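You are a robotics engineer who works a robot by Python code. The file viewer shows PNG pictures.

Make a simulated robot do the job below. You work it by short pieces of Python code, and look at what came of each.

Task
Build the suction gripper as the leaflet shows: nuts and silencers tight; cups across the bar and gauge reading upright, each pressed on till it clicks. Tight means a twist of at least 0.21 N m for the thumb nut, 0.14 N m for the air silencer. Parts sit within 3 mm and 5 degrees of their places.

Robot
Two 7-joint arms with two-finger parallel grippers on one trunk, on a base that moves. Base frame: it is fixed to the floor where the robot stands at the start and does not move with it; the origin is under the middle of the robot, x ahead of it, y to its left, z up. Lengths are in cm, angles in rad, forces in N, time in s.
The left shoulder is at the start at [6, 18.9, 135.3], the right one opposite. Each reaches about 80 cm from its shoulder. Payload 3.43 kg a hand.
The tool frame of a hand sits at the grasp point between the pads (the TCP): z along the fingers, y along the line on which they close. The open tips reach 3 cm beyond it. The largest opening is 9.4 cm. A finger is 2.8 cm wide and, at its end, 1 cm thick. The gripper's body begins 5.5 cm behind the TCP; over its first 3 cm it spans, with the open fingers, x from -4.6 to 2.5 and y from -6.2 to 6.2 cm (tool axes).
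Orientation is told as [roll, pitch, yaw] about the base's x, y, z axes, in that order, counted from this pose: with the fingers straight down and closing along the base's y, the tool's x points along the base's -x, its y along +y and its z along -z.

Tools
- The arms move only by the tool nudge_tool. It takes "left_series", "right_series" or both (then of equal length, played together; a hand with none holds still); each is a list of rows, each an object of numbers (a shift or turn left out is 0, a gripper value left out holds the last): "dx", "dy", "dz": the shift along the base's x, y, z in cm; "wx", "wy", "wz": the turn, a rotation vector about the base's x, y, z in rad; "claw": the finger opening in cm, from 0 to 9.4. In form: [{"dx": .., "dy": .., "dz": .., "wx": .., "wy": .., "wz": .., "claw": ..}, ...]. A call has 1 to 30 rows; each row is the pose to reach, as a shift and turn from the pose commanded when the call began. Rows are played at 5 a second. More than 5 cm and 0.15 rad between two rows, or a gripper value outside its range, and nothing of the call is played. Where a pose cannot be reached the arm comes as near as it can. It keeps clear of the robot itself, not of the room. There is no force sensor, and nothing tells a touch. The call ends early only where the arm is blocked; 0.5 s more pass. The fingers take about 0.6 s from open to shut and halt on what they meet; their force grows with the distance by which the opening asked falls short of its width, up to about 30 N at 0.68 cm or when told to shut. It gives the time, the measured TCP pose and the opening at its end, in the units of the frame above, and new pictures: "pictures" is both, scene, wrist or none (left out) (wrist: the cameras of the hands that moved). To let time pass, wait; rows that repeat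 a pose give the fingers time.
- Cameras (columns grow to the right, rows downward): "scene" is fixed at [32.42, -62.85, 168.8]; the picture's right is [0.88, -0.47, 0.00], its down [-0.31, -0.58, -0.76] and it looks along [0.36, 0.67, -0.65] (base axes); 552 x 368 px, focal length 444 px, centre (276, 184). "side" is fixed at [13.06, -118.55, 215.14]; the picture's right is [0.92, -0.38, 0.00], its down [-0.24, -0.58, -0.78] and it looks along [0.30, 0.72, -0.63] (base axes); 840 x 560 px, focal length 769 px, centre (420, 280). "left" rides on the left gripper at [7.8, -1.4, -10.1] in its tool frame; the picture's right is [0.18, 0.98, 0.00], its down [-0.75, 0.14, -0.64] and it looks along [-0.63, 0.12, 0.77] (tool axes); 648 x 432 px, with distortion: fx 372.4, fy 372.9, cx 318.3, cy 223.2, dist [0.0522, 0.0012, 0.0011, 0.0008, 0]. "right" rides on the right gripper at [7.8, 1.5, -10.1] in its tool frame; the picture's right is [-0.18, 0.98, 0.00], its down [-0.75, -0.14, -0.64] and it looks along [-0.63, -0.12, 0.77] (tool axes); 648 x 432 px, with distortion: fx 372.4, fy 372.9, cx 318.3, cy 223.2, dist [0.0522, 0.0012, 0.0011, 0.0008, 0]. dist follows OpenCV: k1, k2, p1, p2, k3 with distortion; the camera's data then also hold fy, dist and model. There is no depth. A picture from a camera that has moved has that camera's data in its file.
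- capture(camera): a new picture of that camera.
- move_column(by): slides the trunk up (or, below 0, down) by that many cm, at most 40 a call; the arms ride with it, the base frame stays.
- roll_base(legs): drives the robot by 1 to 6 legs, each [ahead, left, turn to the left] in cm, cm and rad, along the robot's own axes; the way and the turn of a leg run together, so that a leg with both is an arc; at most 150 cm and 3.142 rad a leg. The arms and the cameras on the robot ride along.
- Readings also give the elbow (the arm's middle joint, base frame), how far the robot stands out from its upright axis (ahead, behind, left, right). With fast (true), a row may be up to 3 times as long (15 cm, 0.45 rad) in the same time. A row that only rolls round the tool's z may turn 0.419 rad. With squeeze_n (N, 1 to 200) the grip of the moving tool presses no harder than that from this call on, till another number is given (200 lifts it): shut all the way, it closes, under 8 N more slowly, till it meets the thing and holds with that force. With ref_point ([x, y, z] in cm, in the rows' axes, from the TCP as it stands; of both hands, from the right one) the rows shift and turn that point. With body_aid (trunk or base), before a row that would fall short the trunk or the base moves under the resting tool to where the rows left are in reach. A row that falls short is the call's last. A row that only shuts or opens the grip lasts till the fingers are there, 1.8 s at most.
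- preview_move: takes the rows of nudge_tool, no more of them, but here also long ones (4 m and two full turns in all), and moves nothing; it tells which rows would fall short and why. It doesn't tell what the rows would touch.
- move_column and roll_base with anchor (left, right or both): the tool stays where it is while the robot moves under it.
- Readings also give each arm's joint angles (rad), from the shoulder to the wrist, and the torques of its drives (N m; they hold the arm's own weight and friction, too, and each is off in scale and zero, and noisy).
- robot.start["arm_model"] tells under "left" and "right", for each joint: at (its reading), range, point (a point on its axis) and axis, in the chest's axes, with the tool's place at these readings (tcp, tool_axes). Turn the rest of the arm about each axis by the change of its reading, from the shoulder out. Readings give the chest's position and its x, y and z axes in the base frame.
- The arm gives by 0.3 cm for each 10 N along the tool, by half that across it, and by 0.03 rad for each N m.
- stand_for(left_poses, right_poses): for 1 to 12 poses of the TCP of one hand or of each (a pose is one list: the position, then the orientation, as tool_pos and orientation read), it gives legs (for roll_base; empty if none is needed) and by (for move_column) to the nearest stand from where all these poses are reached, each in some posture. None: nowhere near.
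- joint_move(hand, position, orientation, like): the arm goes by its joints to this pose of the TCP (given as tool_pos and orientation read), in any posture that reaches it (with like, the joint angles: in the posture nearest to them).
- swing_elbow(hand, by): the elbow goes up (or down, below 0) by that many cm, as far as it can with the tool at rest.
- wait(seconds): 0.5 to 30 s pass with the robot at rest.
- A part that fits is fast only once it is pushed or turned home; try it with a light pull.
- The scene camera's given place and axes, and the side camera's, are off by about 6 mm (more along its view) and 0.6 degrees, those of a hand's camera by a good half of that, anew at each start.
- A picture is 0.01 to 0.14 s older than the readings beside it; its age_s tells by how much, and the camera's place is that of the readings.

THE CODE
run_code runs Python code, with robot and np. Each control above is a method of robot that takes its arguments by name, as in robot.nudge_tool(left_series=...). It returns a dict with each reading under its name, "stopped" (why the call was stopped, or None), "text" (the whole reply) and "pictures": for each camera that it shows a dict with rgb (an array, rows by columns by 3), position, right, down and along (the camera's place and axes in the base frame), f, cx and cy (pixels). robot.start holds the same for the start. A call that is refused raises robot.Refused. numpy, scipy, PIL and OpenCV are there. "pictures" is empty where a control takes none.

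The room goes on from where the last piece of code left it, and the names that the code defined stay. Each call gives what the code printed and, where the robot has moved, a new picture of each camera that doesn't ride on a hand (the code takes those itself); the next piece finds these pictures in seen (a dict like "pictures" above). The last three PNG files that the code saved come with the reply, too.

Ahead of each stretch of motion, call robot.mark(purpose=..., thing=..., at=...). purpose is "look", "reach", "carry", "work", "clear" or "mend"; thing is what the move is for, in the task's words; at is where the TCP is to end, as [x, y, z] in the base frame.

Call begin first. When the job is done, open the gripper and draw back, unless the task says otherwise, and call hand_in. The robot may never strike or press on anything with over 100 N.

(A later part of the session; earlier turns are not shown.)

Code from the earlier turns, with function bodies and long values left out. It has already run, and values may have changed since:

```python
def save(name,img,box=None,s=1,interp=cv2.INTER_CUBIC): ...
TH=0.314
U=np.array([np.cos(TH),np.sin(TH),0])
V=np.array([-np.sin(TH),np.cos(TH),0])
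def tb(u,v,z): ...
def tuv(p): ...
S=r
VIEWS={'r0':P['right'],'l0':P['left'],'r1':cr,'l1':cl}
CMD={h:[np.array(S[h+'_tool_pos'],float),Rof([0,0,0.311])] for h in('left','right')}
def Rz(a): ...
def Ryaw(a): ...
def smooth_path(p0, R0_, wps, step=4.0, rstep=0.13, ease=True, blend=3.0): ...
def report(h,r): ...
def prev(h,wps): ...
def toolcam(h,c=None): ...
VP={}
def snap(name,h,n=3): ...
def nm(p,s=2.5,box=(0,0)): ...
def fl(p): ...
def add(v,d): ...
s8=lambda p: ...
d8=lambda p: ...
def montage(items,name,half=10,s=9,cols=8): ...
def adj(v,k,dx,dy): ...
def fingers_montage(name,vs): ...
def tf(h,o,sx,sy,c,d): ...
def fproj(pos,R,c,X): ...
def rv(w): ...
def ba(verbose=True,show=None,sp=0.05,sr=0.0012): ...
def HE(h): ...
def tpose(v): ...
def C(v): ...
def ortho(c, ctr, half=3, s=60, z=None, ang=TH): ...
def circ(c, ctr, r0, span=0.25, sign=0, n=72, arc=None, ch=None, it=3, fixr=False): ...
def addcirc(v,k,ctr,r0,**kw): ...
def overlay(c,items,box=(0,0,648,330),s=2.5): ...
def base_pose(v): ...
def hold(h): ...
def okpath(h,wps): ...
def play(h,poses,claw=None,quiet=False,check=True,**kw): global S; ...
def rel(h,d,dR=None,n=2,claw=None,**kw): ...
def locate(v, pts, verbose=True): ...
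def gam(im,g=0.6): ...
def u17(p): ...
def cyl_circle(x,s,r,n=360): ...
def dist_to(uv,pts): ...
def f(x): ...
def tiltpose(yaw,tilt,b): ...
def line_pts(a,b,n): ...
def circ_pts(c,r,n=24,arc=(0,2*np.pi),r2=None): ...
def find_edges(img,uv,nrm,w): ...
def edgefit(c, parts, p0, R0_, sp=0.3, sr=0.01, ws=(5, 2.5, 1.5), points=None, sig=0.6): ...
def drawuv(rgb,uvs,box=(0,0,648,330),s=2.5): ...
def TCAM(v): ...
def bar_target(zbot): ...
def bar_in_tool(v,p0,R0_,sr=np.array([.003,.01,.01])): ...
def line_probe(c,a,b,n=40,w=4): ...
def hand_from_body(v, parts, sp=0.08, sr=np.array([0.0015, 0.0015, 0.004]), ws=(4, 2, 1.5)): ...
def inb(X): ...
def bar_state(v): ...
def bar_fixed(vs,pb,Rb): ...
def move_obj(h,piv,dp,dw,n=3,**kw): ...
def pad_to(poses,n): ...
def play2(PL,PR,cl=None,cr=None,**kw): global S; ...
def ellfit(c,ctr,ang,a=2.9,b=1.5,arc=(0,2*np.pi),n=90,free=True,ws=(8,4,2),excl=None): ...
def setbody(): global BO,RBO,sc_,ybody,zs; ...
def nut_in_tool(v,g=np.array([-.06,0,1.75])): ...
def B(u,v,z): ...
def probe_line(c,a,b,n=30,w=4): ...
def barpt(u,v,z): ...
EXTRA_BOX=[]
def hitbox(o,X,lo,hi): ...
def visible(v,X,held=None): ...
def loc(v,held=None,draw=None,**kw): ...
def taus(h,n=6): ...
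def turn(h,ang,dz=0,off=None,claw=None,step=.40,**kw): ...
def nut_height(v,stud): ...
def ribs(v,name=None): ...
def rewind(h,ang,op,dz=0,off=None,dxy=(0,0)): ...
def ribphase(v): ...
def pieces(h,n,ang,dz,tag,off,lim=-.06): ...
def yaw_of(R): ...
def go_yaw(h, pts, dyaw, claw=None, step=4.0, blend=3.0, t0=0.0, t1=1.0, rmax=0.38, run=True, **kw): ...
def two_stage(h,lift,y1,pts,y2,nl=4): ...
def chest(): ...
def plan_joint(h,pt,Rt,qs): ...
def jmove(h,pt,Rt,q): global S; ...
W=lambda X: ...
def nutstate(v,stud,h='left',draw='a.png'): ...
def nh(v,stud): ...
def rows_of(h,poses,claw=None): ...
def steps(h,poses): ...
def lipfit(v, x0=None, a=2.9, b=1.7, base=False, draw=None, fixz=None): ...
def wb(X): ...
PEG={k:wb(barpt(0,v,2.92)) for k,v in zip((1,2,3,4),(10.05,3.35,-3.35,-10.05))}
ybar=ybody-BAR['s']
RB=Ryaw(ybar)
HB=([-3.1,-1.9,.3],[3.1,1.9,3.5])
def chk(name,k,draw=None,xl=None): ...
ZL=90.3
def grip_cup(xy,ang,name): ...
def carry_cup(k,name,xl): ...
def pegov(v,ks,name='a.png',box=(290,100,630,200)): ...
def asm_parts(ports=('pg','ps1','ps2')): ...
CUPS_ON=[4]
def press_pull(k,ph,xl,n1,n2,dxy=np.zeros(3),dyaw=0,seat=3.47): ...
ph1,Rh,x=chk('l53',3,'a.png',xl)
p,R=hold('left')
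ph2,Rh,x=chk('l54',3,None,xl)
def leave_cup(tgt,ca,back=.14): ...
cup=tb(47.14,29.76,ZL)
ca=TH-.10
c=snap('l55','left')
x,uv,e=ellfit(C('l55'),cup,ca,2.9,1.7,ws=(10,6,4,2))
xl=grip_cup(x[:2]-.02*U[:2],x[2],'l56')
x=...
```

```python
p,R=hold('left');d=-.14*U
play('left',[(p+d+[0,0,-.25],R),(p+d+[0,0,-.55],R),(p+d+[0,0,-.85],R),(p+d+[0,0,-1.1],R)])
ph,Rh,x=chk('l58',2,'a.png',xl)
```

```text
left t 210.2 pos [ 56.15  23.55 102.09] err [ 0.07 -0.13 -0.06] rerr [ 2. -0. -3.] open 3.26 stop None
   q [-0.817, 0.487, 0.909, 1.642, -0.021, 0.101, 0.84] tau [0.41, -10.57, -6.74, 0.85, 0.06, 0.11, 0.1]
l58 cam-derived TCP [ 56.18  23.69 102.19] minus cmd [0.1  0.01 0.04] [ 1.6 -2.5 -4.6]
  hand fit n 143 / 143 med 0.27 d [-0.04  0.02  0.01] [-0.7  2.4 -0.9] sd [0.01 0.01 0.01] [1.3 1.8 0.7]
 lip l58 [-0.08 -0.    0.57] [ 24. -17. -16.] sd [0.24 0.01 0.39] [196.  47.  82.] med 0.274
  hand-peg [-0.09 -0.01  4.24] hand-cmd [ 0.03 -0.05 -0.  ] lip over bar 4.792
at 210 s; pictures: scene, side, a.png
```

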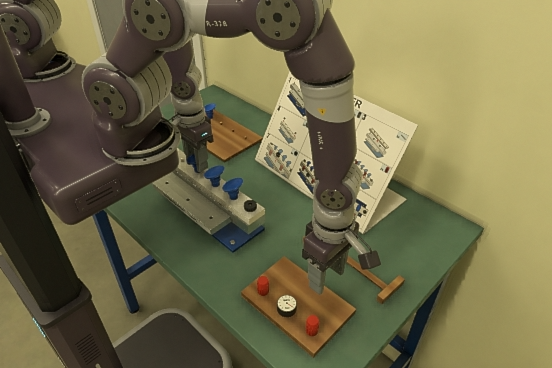

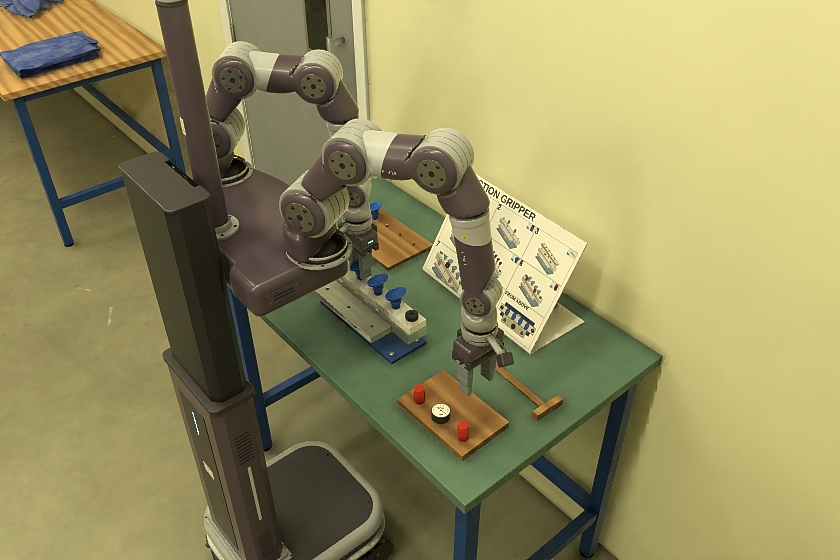

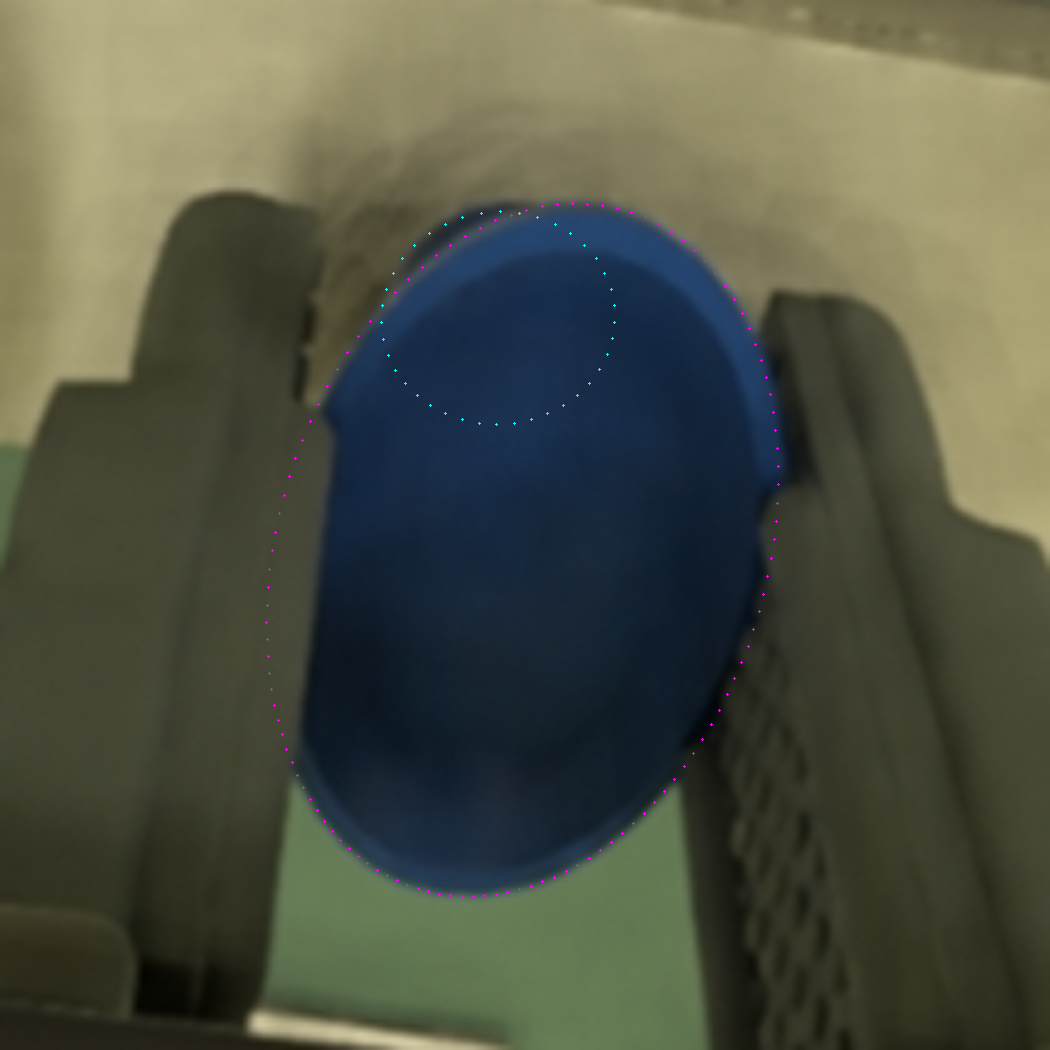

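```python
p,R=hold('left');d=.04*U
play('left',[(p+d+[0,0,-.2],R),(p+d+[0,0,-.35],R)])
ph,Rh,x=chk('l59',2,'a.png',xl)
```

```text
left t 210.8 pos [ 56.08  23.64 101.85] err [-0.04 -0.05  0.05] rerr [ 2. -0. -3.] open 3.26 stop None
   q [-0.817, 0.497, 0.911, 1.635, -0.023, 0.096, 0.841] tau [0.52, -10.23, -6.23, 0.81, 0.01, 0.3, 0.06]
l59 cam-derived TCP [ 56.15  23.71 101.86] minus cmd [0.03 0.02 0.06] [ 2.  -1.4 -2.3]
  hand fit n 142 / 142 med 0.23 d [ 0.   -0.01 -0.12] [ 5.2 -1.1 -1.1] sd [0.01 0.01 0.01] [1.6 1.4 0.9]
 lip l59 [-0.09  0.    0.59] [ 14. -22. -11.] sd [0.22 0.01 0.36] [195.  46.  79.] med 0.267
  hand-peg [-0.09  0.02  3.83] hand-cmd [-0.01 -0.02 -0.06] lip over bar 4.358
at 211 s; pictures: scene, side, a.png
```

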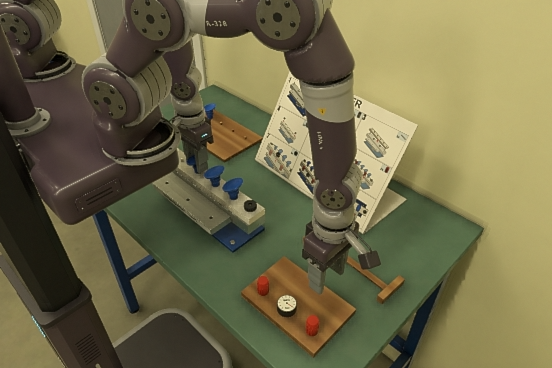

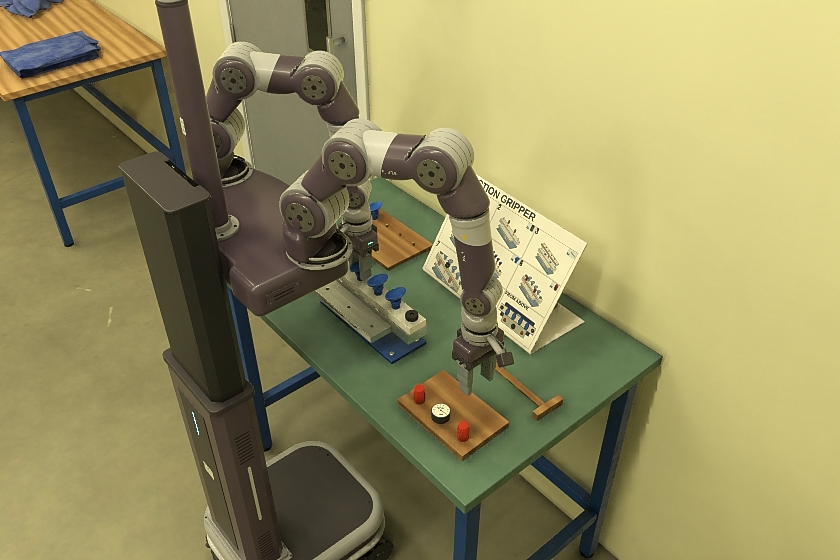

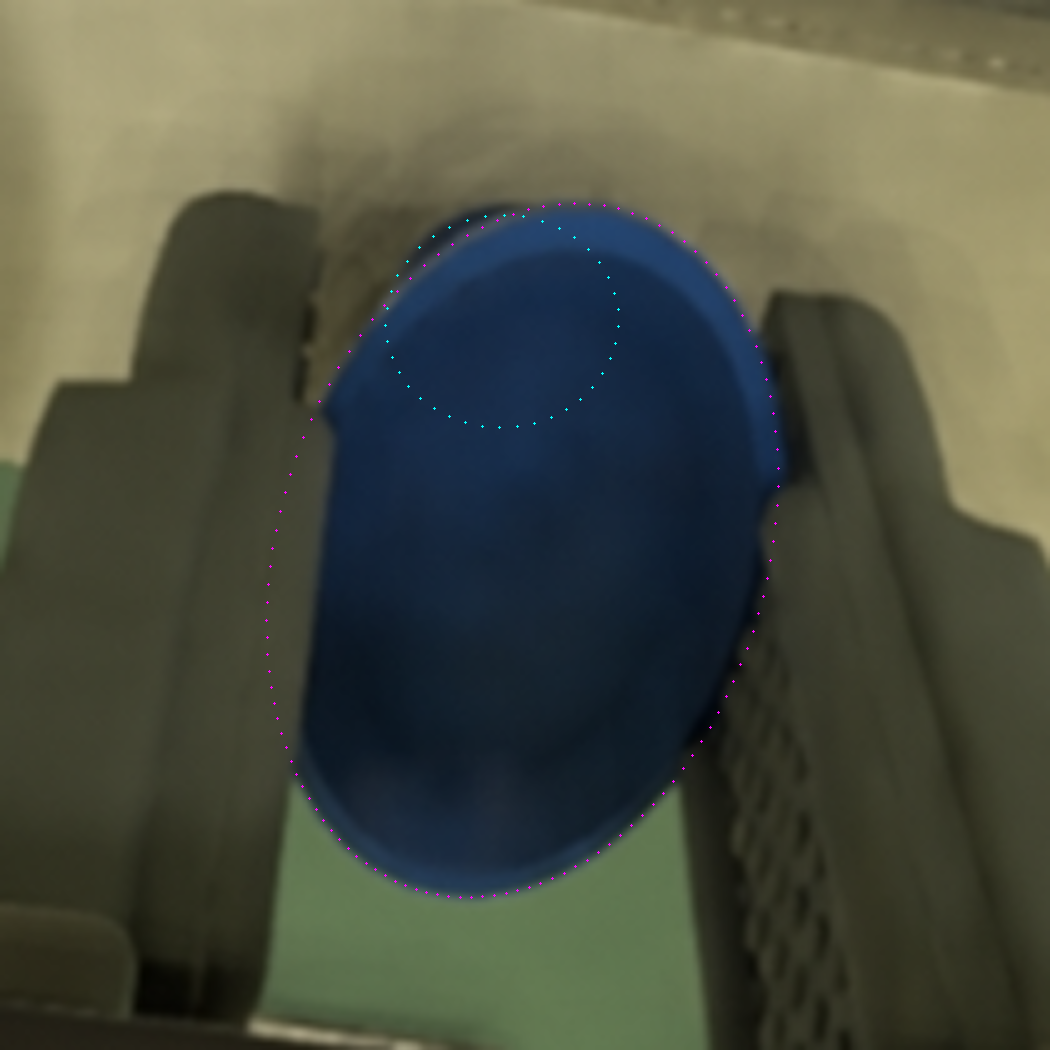

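```python
def press_pull(k,xl,n1,n2,dxy=np.zeros(3),dyaw=0,seat=3.47):
    robot.mark(purpose='work',thing='cup',at=[float(x) for x in np.r_[PEG[k][:2],101.45]])
    p,R=hold('left');dz=PEG[k][2]+seat+.18-.65-p[2];R=Rz(dyaw)@R
    play('left',[(p+dxy+[0,0,dz*s],R) for s in(.4,.75,1)])
    ph1,_,_=chk(n1,k,None,xl)
    over=ph1[2]-CMD['left'][0][2]+.18
    print('pressed by',round(over,2));p,R=hold('left');up=over+.13
    play('left',[(p+[0,0,up*s],R) for s in(.5,.82,1)])
    ph2,_,_=chk(n2,k,'a.png',xl);print('rise under pull',round(ph2[2]-ph1[2],3))
press_pull(2,xl,'l60','l61',.02*U,0,3.45)
```

```text
left t 211.6 pos [ 56.25  23.72 101.49] err [0.11 0.02 0.6 ] rerr [ 3. -0. -1.] open 3.26 stop None
   q [-0.815, 0.515, 0.911, 1.621, -0.016, 0.093, 0.833] tau [-0.3, -4.85, -2.8, 0.73, 0.09, -0.13, 0.07]
l60 cam-derived TCP [ 56.28  23.69 101.43] minus cmd [ 0.14 -0.01  0.54] [ 1.5 -1.7 -0.7]
  hand fit n 140 / 140 med 0.28 d [-0.07 -0.06 -0.03] [-1.   3.5 -1. ] sd [0.01 0.01 0.01] [1.3 1.9 0.8]
 lip l60 [-0.05 -0.01  0.53] [ 10.  -7. -14.] sd [0.21 0.01 0.34] [196.  42.  81.] med 0.274
  hand-peg [-0.03 -0.02  3.52] hand-cmd [ 0.04 -0.06  0.54] lip over bar 4.109
pressed by 0.72
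left t 212.3 pos [ 56.25  23.72 101.49] err [ 0.11  0.02 -0.25] rerr [ 1. -1. -1.] open 3.26 stop None
   q [-0.815, 0.508, 0.915, 1.63, -0.007, 0.087, 0.826] tau [0.48, -12.32, -6.62, 1.74, 0.02, 0.83, 0.08]
l61 cam-derived TCP [ 56.27  23.69 101.43] minus cmd [ 0.13 -0.01 -0.31] [ 0.5 -0.9 -0.7]
  hand fit n 140 / 140 med 0.3 d [-0.08 -0.05 -0.02] [-0.9  3.6 -1.5] sd [0.01 0.01 0.01] [1.3 1.9 0.7]
 lip l61 [-0.04 -0.02  0.52] [  8.  -6. -13.] sd [0.21 0.01 0.34] [196.  41.  81.] med 0.202
  hand-peg [-0.03 -0.02  3.53] hand-cmd [ 0.03 -0.06 -0.3 ] lip over bar 4.129
rise under pull 0.006
at 212 s; pictures: scene, side, a.png
```

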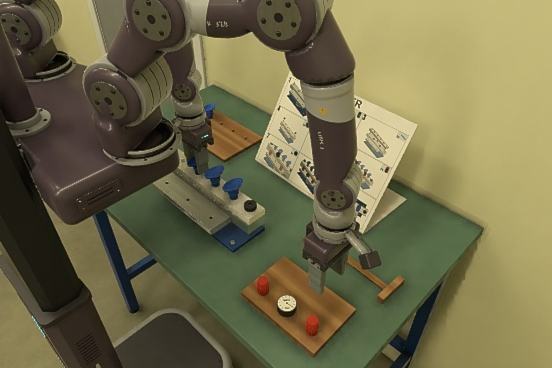

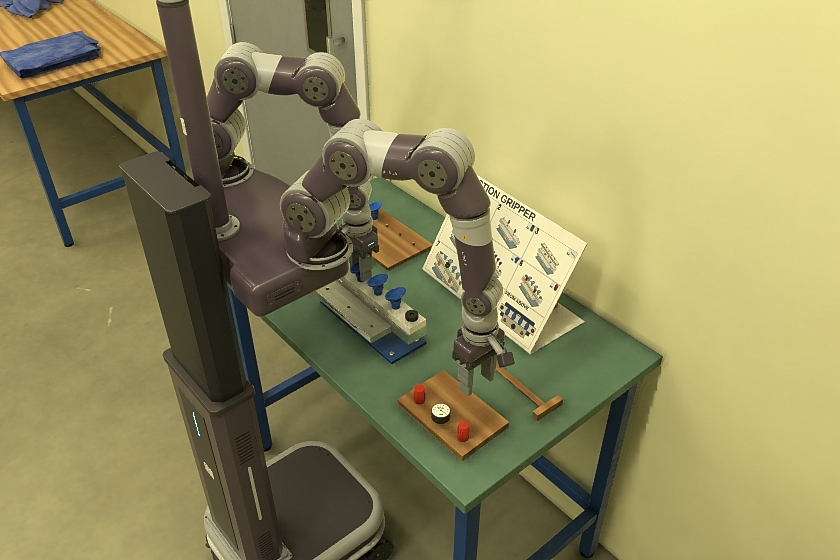

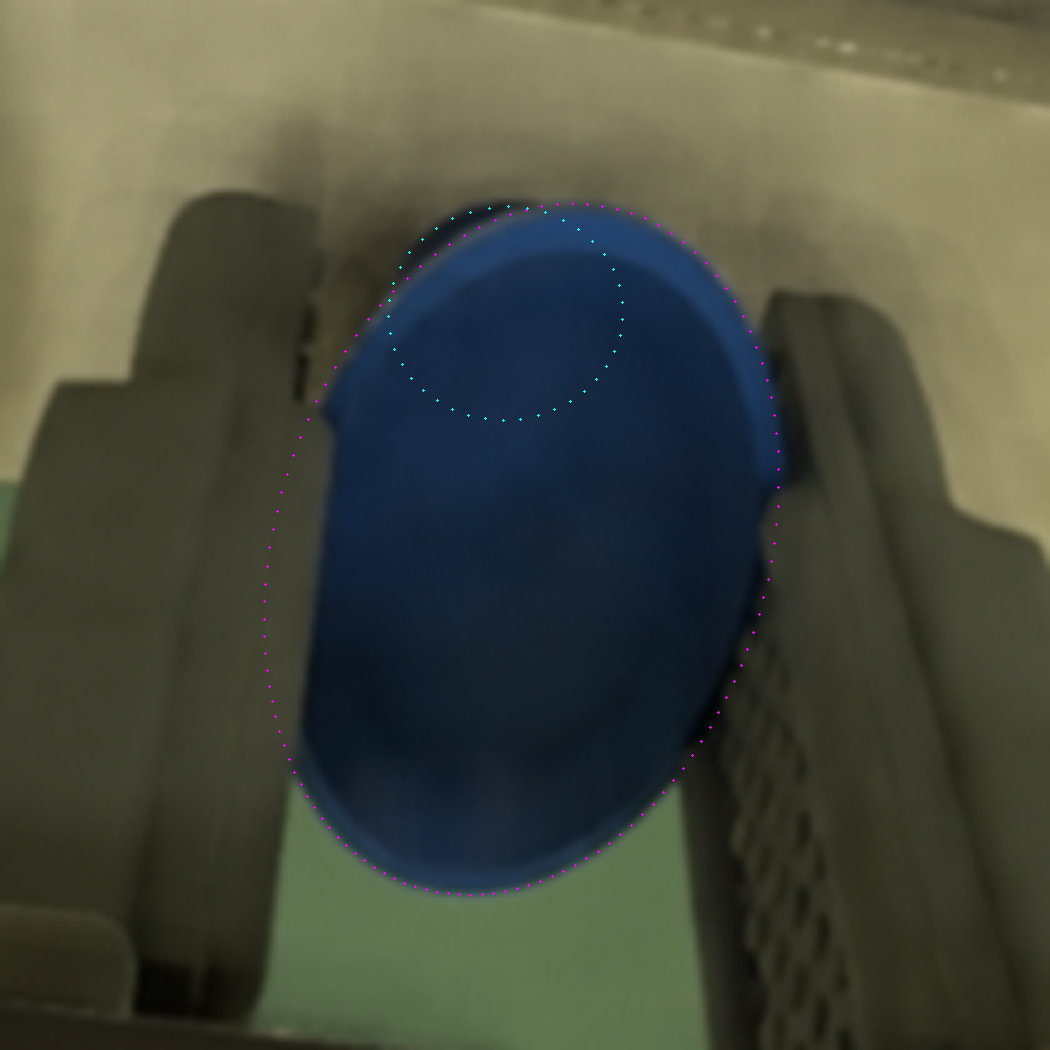

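```python
x,uv,e=ellfit(C('l55'),tb(47.2,35.78,ZL),TH+.11,2.89,1.7,ws=(8,4,2),free=False,excl=lambda uv:(uv[:,0]<455)&(uv[:,1]>150))
print(np.round(tuv(np.r_[x[:2],ZL]),3),x[2]-TH,e)
cup=np.r_[x[:2],ZL];ca=x[2]
leave_cup(np.r_[cup[:2],95.3],ca)
CUPS_ON.append(2);EXTRA_BOX.append(([-3.1,3.3-1.9,1.8],[3.1,3.3+1.9,5.6]))
c=snap('l62','left')
x,uv,e=ellfit(C('l62'),cup,ca,2.9,1.7,ws=(10,6,4,2))
print(np.round(tuv(np.r_[x[:2],ZL]),3),x[2]-TH,x[3:],e)
save('a.png',drawuv(c['rgb'],[uv]))
```

```text
[47.19 35.8  90.3 ] 0.14973841718363257 0.09056115645625284
left t 213.5 pos [ 57.31  24.11 102.82] err [0.03 0.04 0.02] rerr [ 1.  0. -1.] open 4.47 stop None
   q [-0.782, 0.483, 0.887, 1.635, 0.003, 0.136, 0.78] tau [-0.27, -10.76, -7.82, -0.84, -0.02, -0.02, 0.12]
left t 216.8 pos [73.46 62.78 95.32] err [ 0.04 -0.14  0.02] rerr [ 2. -0. -1.] open 4.34 stop None
   q [0.204, 1.283, 0.403, 0.796, -0.002, 0.66, -0.051] tau [0.63, -17.22, -9.7, -3.19, -0.06, -0.06, 0.13]
l62 cam-derived TCP [73.37 62.8  95.26] minus cmd [-0.05 -0.12 -0.04] [ 1.5  1.  -1.9]
[47.17 35.72 90.3 ] 0.13771009437115472 [2.87 1.69] 0.07049463666450215
at 217 s; pictures: scene, side, a.png
```

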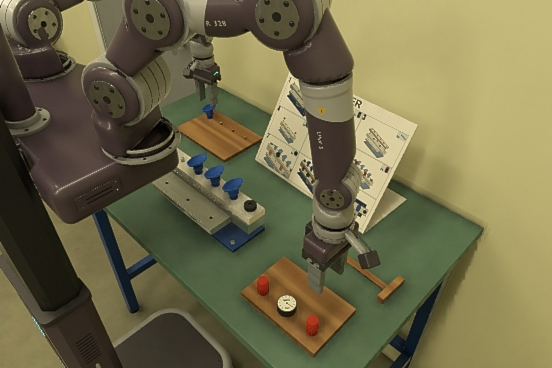

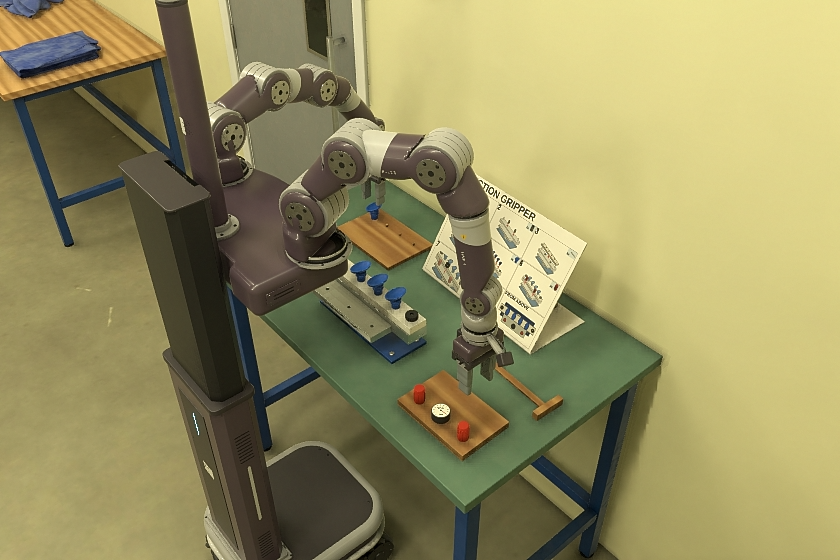

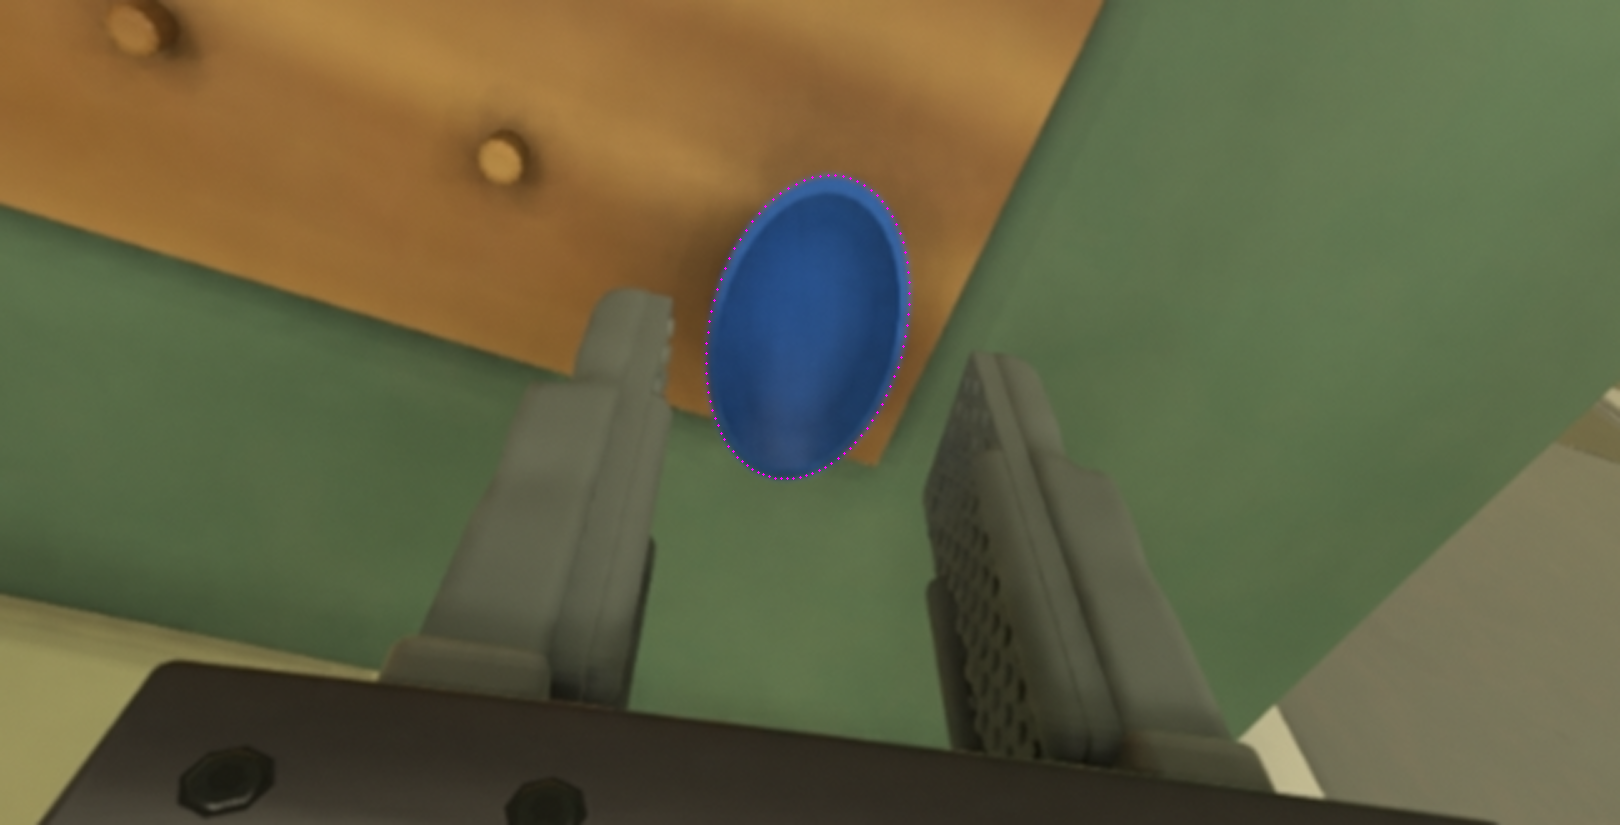

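```python
def carry_cup(k,name,xl):
    p,R=hold('left');hv=np.r_[PEG[k][:2],103.25]-.06*U+.03*V
    mid=(p+hv)/2;mid[2]=99.8;mid=mid+U*3
    poses=smooth_path(p,R,[(p+[0,0,4],R),(mid,RB),(hv+U*7+V*2.5+[0,0,.5],RB),(hv,RB)],step=4.3,blend=3)
    robot.mark(purpose='carry',thing='cup',at=[float(x) for x in np.r_[PEG[k][:2],101.4]])
    play('left',poses)
    c=snap(name,'left');x=lipfit(name,xl)
    ph,Rh=loc(name,HB,'a.png',sp=.12)
    print('hand-peg',inb(ph)-inb(PEG[k]),'yaw',yaw_of(Rh)-ybar)
    save('b.png',np.vstack([VIEWS[v]['rgb'][105:150,285:385] for v in('l40',name)]),None,8)
    return ph,Rh,x
xl=grip_cup(x[:2]+.02*V[:2],x[2],'l63')
print(S['left_opening'])
if 3.15<S['left_opening']<3.35 and abs(xl[0])<.25 and abs(xl[2]-.58)<.25:
    ph,Rh,x=carry_cup(1,'l64',xl);pegov('l64',(1,),'c.png',box=(290,100,400,160))
```

```text
left t 218.0 pos [73.45 62.89 90.77] err [ 0.02  0.03 -0.03] rerr [4. 6. 3.] open 4.34 stop None
   q [0.204, 1.48, 0.326, 0.66, -0.003, 0.679, -0.059] tau [0.58, -18.21, -9.1, -2.18, 0.03, -0.15, 0.11]
left t 218.8 pos [73.51 62.95 90.92] err [0.08 0.09 0.12] rerr [-1. -0.  1.] open 3.24 stop None
   q [0.206, 1.475, 0.33, 0.661, 0.0, 0.675, -0.065] tau [0.42, -17.99, -9.08, -2.6, 0.05, -0.17, 0.08]
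l63 cam-derived TCP [73.48 62.96 90.79] minus cmd [ 0.05  0.1  -0.01] [-0.8  1.5  1.5]
 lip l63 [ 0.01 -0.01  0.57] [ 1.  1. -3.] sd [0.2  0.01 0.32] [196.  41.  83.] med 0.172
3.24
left t 221.7 pos [ 54.01  29.94 103.19] err [-0.05 -0.12 -0.06] rerr [-1. -1.  1.] open 3.24 stop None
   q [-0.632, 0.34, 1.016, 1.773, 0.019, 0.009, 0.618] tau [0.87, -9.95, -6.85, 0.32, 0.09, -0.04, 0.05]
l64 cam-derived TCP [ 54.15  30.19 103.21] minus cmd [ 0.08  0.13 -0.04] [-1.5 -2.1  0.5]
 lip l64 [-0.07  0.01  0.67] [ 3. -7.  4.] sd [0.19 0.01 0.32] [195.  45.  82.] med 0.248
  hand fit n 124 / 124 med 0.17 d [-0.02  0.01 -0.13] [ 6.4 -0.5 -0.4] sd [0.01 0.01 0.01] [2.1 1.4 1.1]
hand-peg [-0.06  0.04  5.18] yaw 3.406558431173767e-05
at 222 s; pictures: scene, side, a.png, b.png, c.png
```

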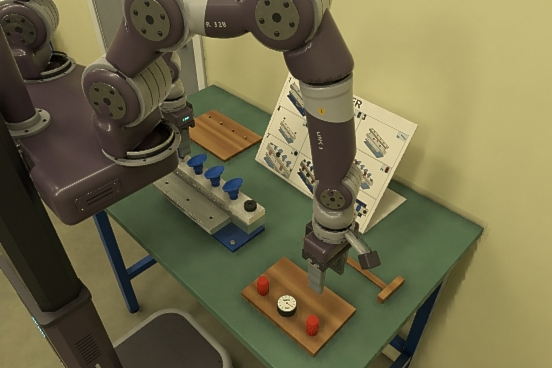

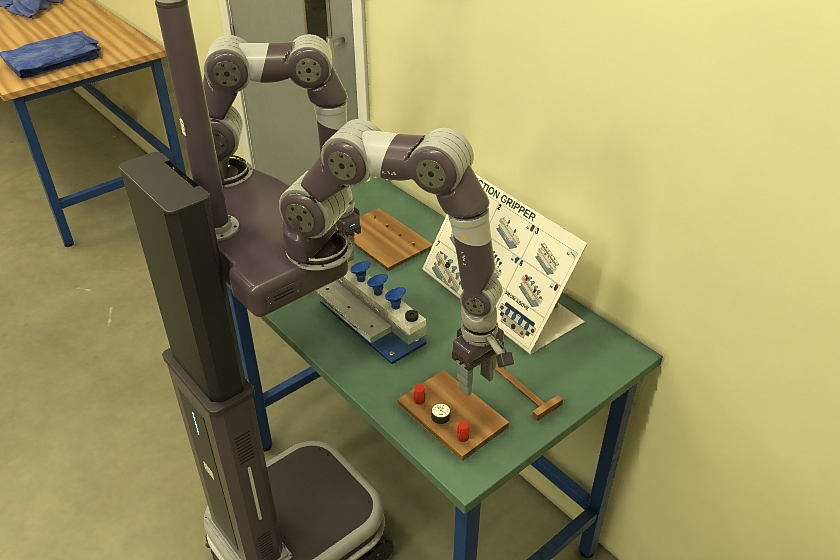

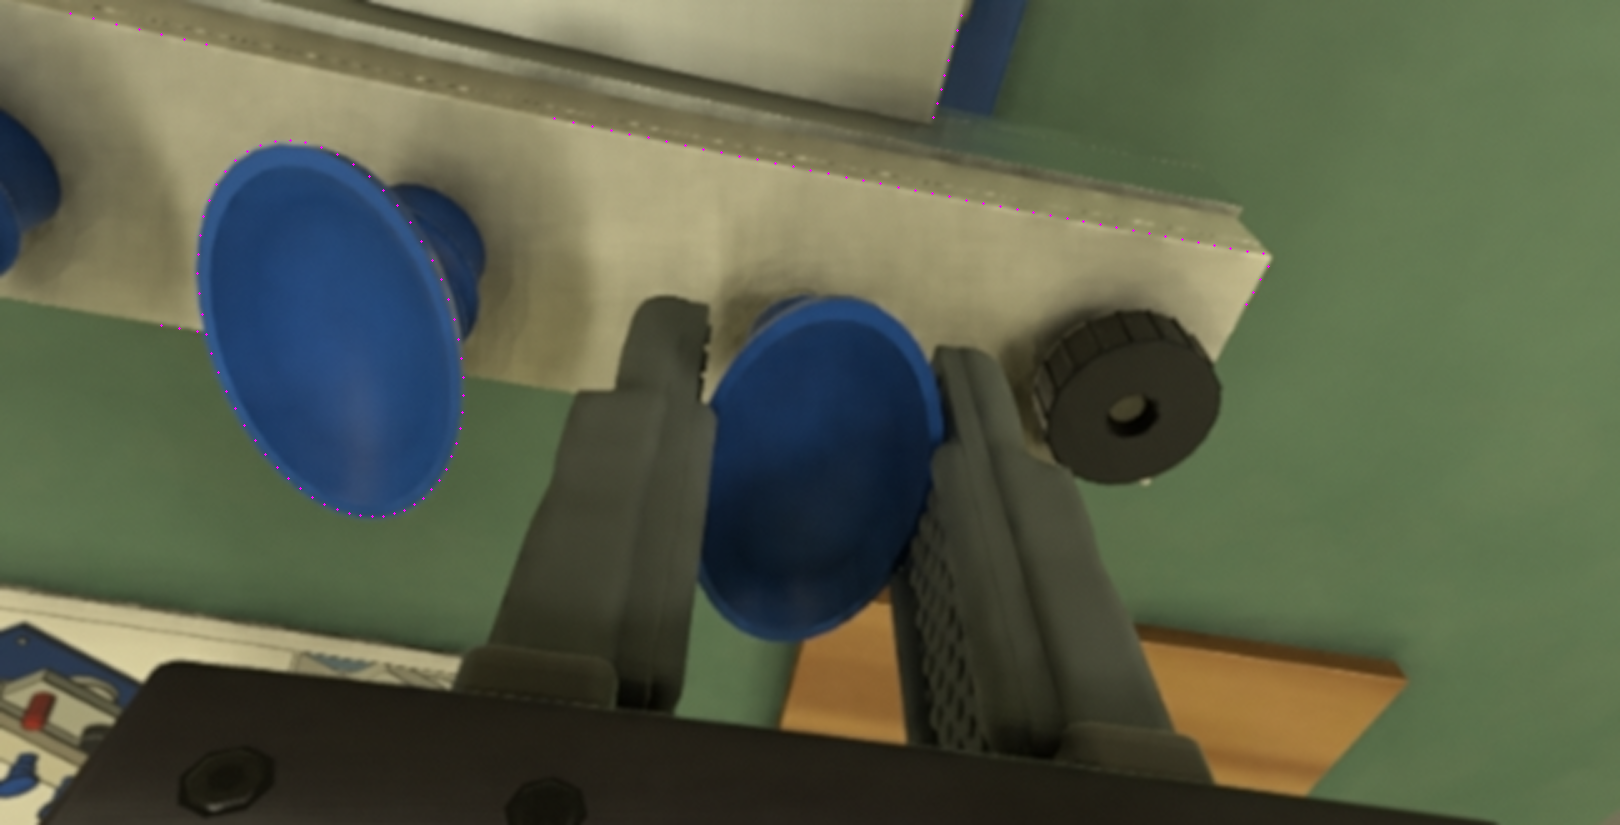

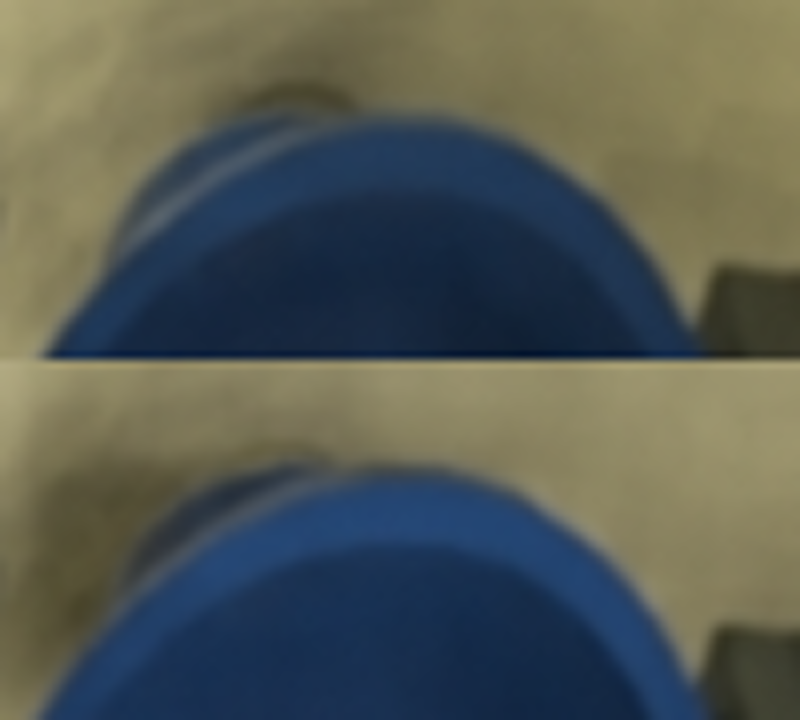

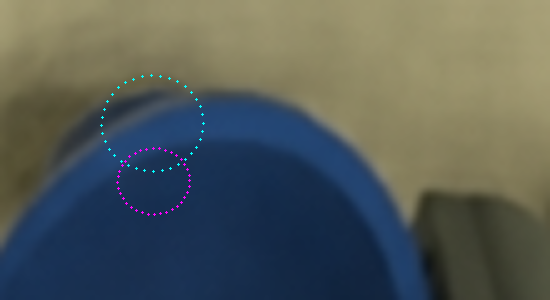

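```python
p,R=hold('left');d=.11*U-.05*V
play('left',[(p+d+[0,0,-.25],R),(p+d+[0,0,-.55],R),(p+d+[0,0,-.85],R),(p+d+[0,0,-1.1],R)])
ph,Rh,x=chk('l65',1,'a.png',xl)
```

```text
left t 222.7 pos [ 54.19  30.05 102.28] err [0.01 0.01 0.13] rerr [-1. -3. -0.] open 3.24 stop None
   q [-0.632, 0.38, 1.021, 1.747, 0.009, -0.016, 0.627] tau [0.59, -9.65, -5.88, 0.95, -0.07, 0.23, 0.15]
l65 cam-derived TCP [ 54.08  30.09 102.16] minus cmd [-0.1   0.05  0.01] [-0.5 -3.2 -0.2]
  hand fit n 123 / 123 med 0.22 d [-0.02  0.   -0.08] [-0.1  0.6 -1.8] sd [0.01 0.01 0.01] [1.2 1.4 0.8]
 lip l65 [-0.02 -0.    0.63] [ 33. -12. -19.] sd [0.25 0.01 0.41] [197.  49.  84.] med 0.314
  hand-peg [-0.01  0.03  4.23] hand-cmd [-0.06  0.05 -0.01] lip over bar 4.721
at 223 s; pictures: scene, side, a.png
```

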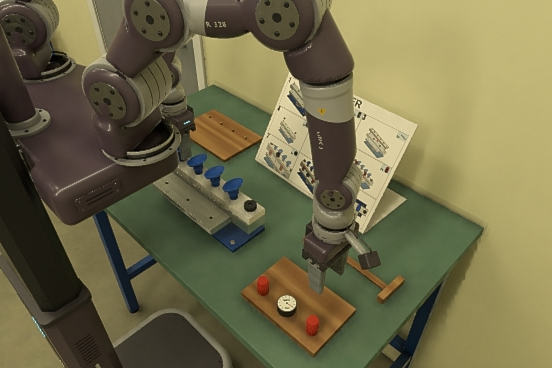

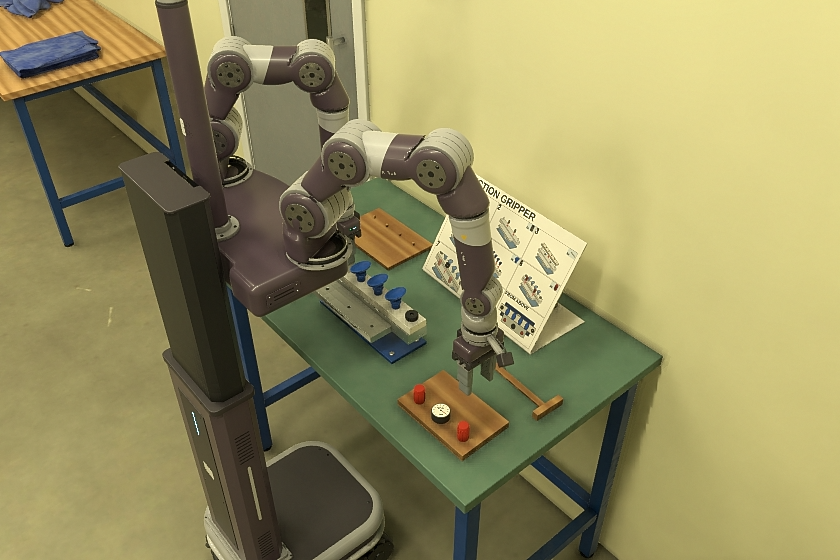

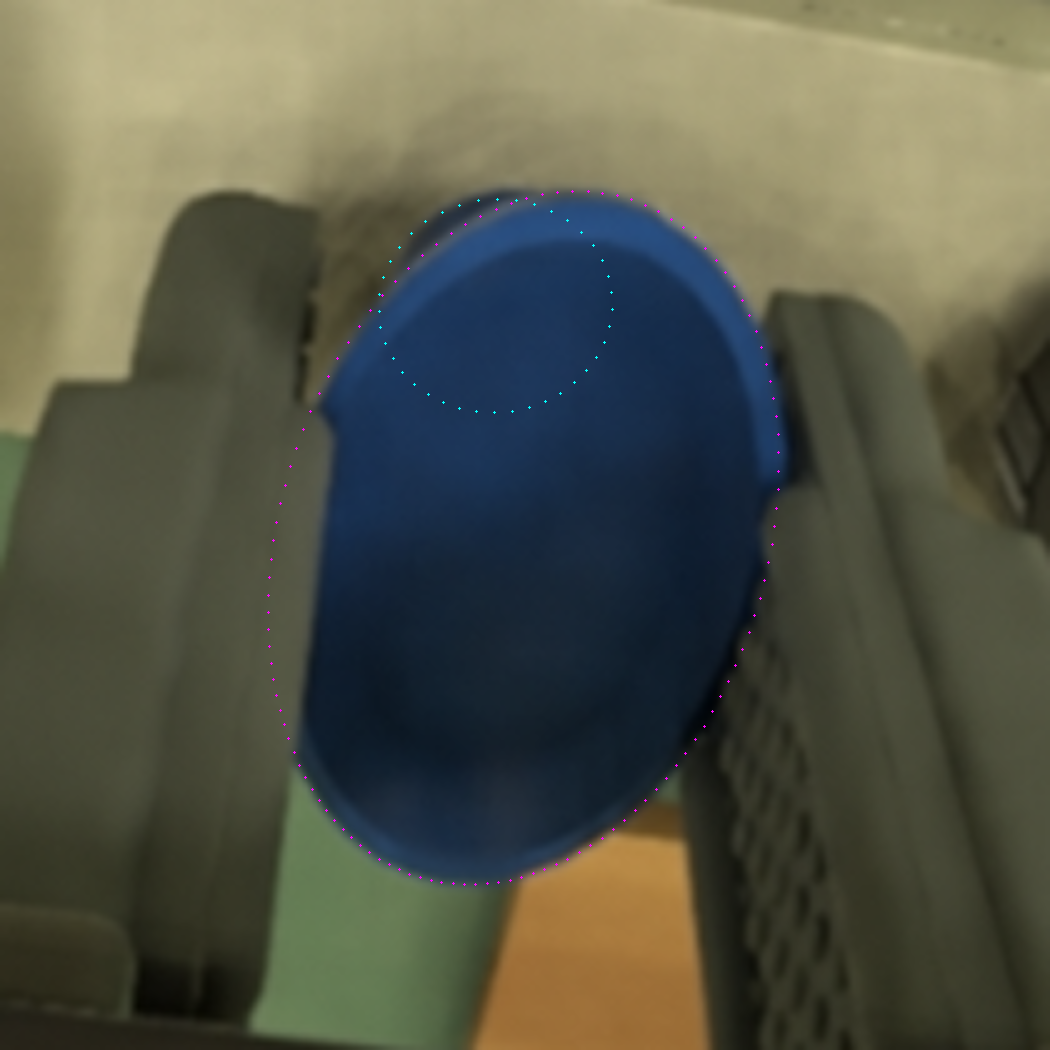

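```python
press_pull(1,xl,'l66','l67',np.zeros(3),0,3.52)
```

```text
left t 223.6 pos [ 54.11  29.91 101.55] err [-0.07 -0.13  0.59] rerr [ 2. -3. -0.] open 3.24 stop None
   q [-0.635, 0.449, 0.972, 1.758, 0.051, -0.04, 0.588] tau [-0.49, -5.59, -2.87, 0.91, 0.04, 0.0, 0.13]
l66 cam-derived TCP [ 54.25  30.05 101.48] minus cmd [0.07 0.01 0.52] [ 0.3 -2.  -0.8]
  hand fit n 109 / 110 med 0.25 d [-0.03  0.05 -0.  ] [ 0.3  1.7 -0.7] sd [0.01 0.01 0.01] [1.2 1.8 0.8]
 lip l66 [-0.04  0.01  0.66] [ 20. -17. -14.] sd [0.22 0.   0.36] [196.  46.  81.] med 0.311
  hand-peg [ 0.01 -0.03  3.6 ] hand-cmd [-0.04 -0.01  0.55] lip over bar 4.064
pressed by 0.73
left t 224.4 pos [ 54.12  29.91 101.56] err [-0.06 -0.13 -0.26] rerr [ 1. -2. -0.] open 3.24 stop None
   q [-0.635, 0.482, 0.93, 1.787, 0.019, -0.059, 0.621] tau [0.42, -13.09, -7.79, 0.75, -0.07, -0.04, 0.15]
l67 cam-derived TCP [ 54.26  30.05 101.48] minus cmd [ 0.08  0.01 -0.34] [-0.6 -0.  -1.1]
  hand fit n 109 / 110 med 0.28 d [-0.03  0.05 -0.01] [ 0.3  1.7 -1. ] sd [0.01 0.01 0.01] [1.2 1.8 0.8]
 lip l67 [-0.02 -0.01  0.61] [ 14. -10. -14.] sd [0.2  0.01 0.33] [196.  43.  81.] med 0.302
  hand-peg [ 0.02 -0.02  3.6 ] hand-cmd [-0.03 -0.   -0.31] lip over bar 4.106
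rise under pull -0.001
at 224 s; pictures: scene, side, a.png
```

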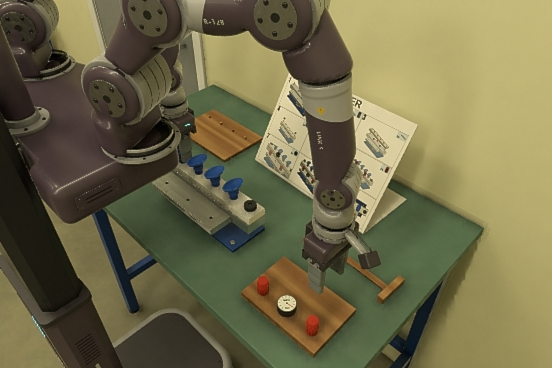

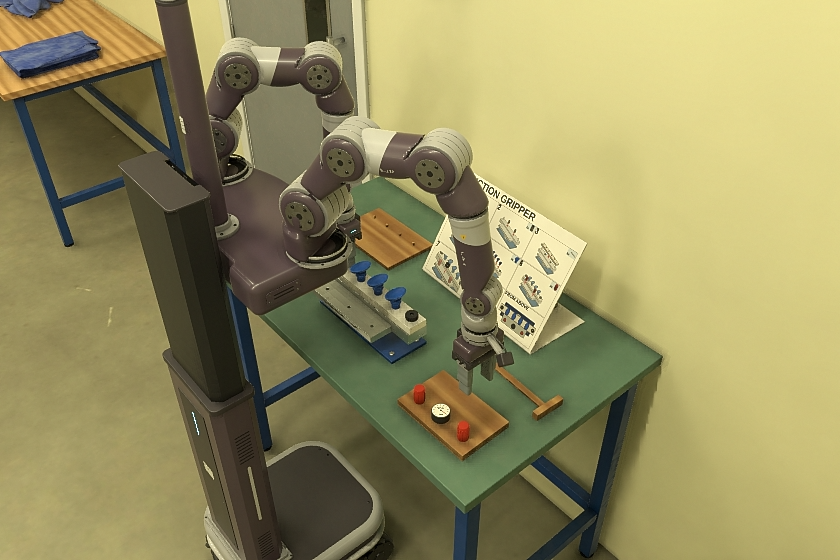

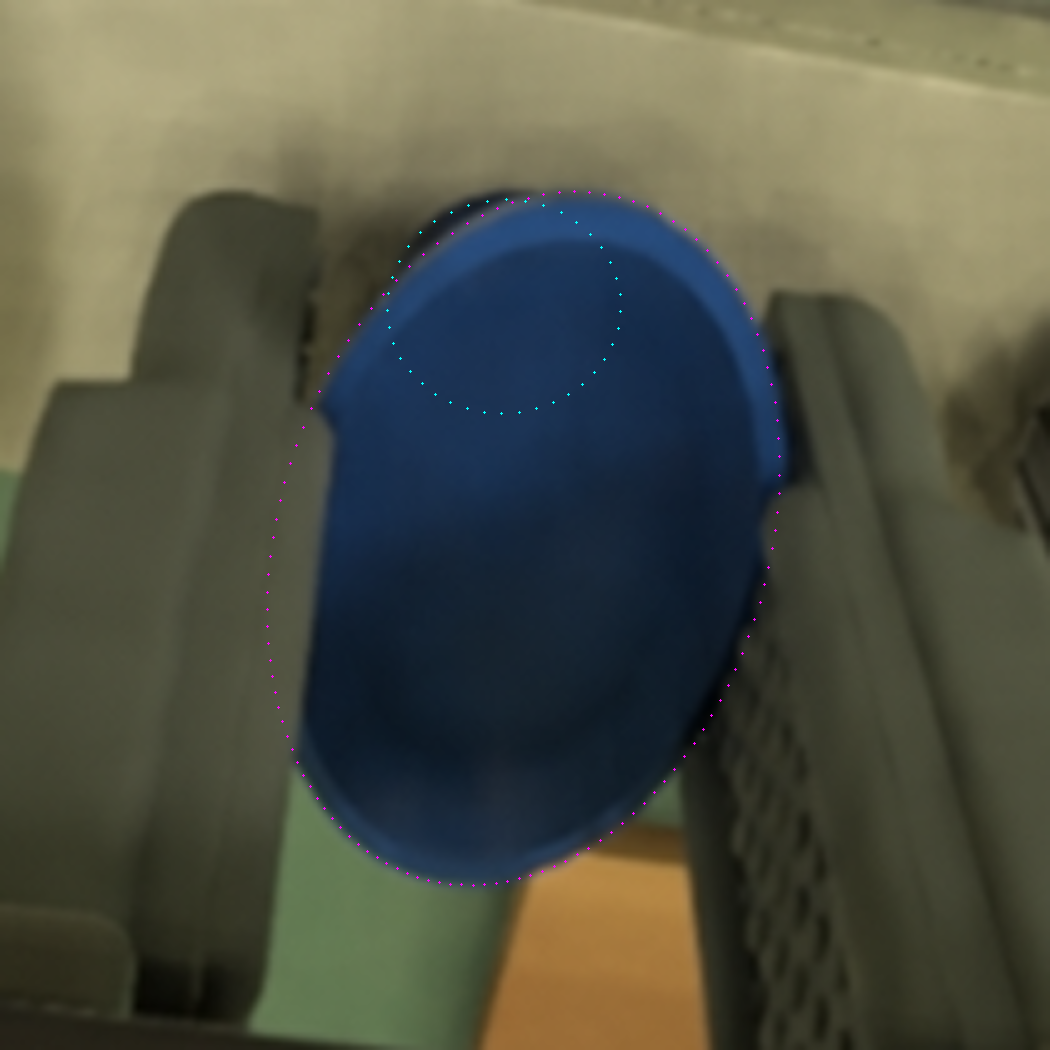

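```python
print(S['text'])
print({k:VP[k]['open'] for k in('l0','l1','l2','l3','l37','l39','l62','r1','r2','r3','r4','r5','r34')})
save('a.png',gam(VIEWS['l62']['rgb'],.8) if False else VIEWS['l62']['rgb'],(130,100,530,320),4)
save('b.png',VIEWS['l1']['rgb'],(0,80,648,380),2.5)
```

```text
clock: 224.4
left_tool_pos: [54.12, 29.91, 101.56]
left_orientation: [0.0, -0.002, 0.315]
left_opening: 3.24
left_joint angles: [-0.635, 0.482, 0.93, 1.787, 0.019, -0.059, 0.621]
left_joint torques: [0.42, -13.09, -7.79, 0.75, -0.07, -0.04, 0.15]
left_elbow: [51.95, 30.65, 149.58]
right_tool_pos: [65.07, -22.27, 104.19]
right_orientation: [-0.001, -0.003, 1.885]
right_opening: 4.97
right_joint angles: [1.115, 0.611, 0.656, 1.681, 0.007, 0.192, -2.697]
right_joint torques: [-0.32, -12.09, -7.47, -1.11, 0.06, 0.01, 0.04]
right_elbow: [58.89, -15.76, 150.67]
left joints allow a turn about the tool's z of: [6.283, -5.236]
trunk travel left (down, up): [-93.0, 6.0]
robot x, y, heading: [29.75, 18.86, 0.316]
stands out: [33.7, 24.2, 27.9, 59.9]
chest position: [29.97, 18.28, 136.19]
chest axes: [[0.9521, 0.3059, -0.0011], [-0.3059, 0.9521, 0.0015], [0.0015, -0.0011, 1.0]]
{'l0': 9.41, 'l1': 9.41, 'l2': 5.24, 'l3': 4.84, 'l37': 4.29, 'l39': 3.26, 'l62': 4.34, 'r1': 9.42, 'r2': 5.5, 'r3': 4.6, 'r4': 4.6, 'r5': 2.07, 'r34': 4.97}
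at 224 s; pictures: a.png, b.png
```

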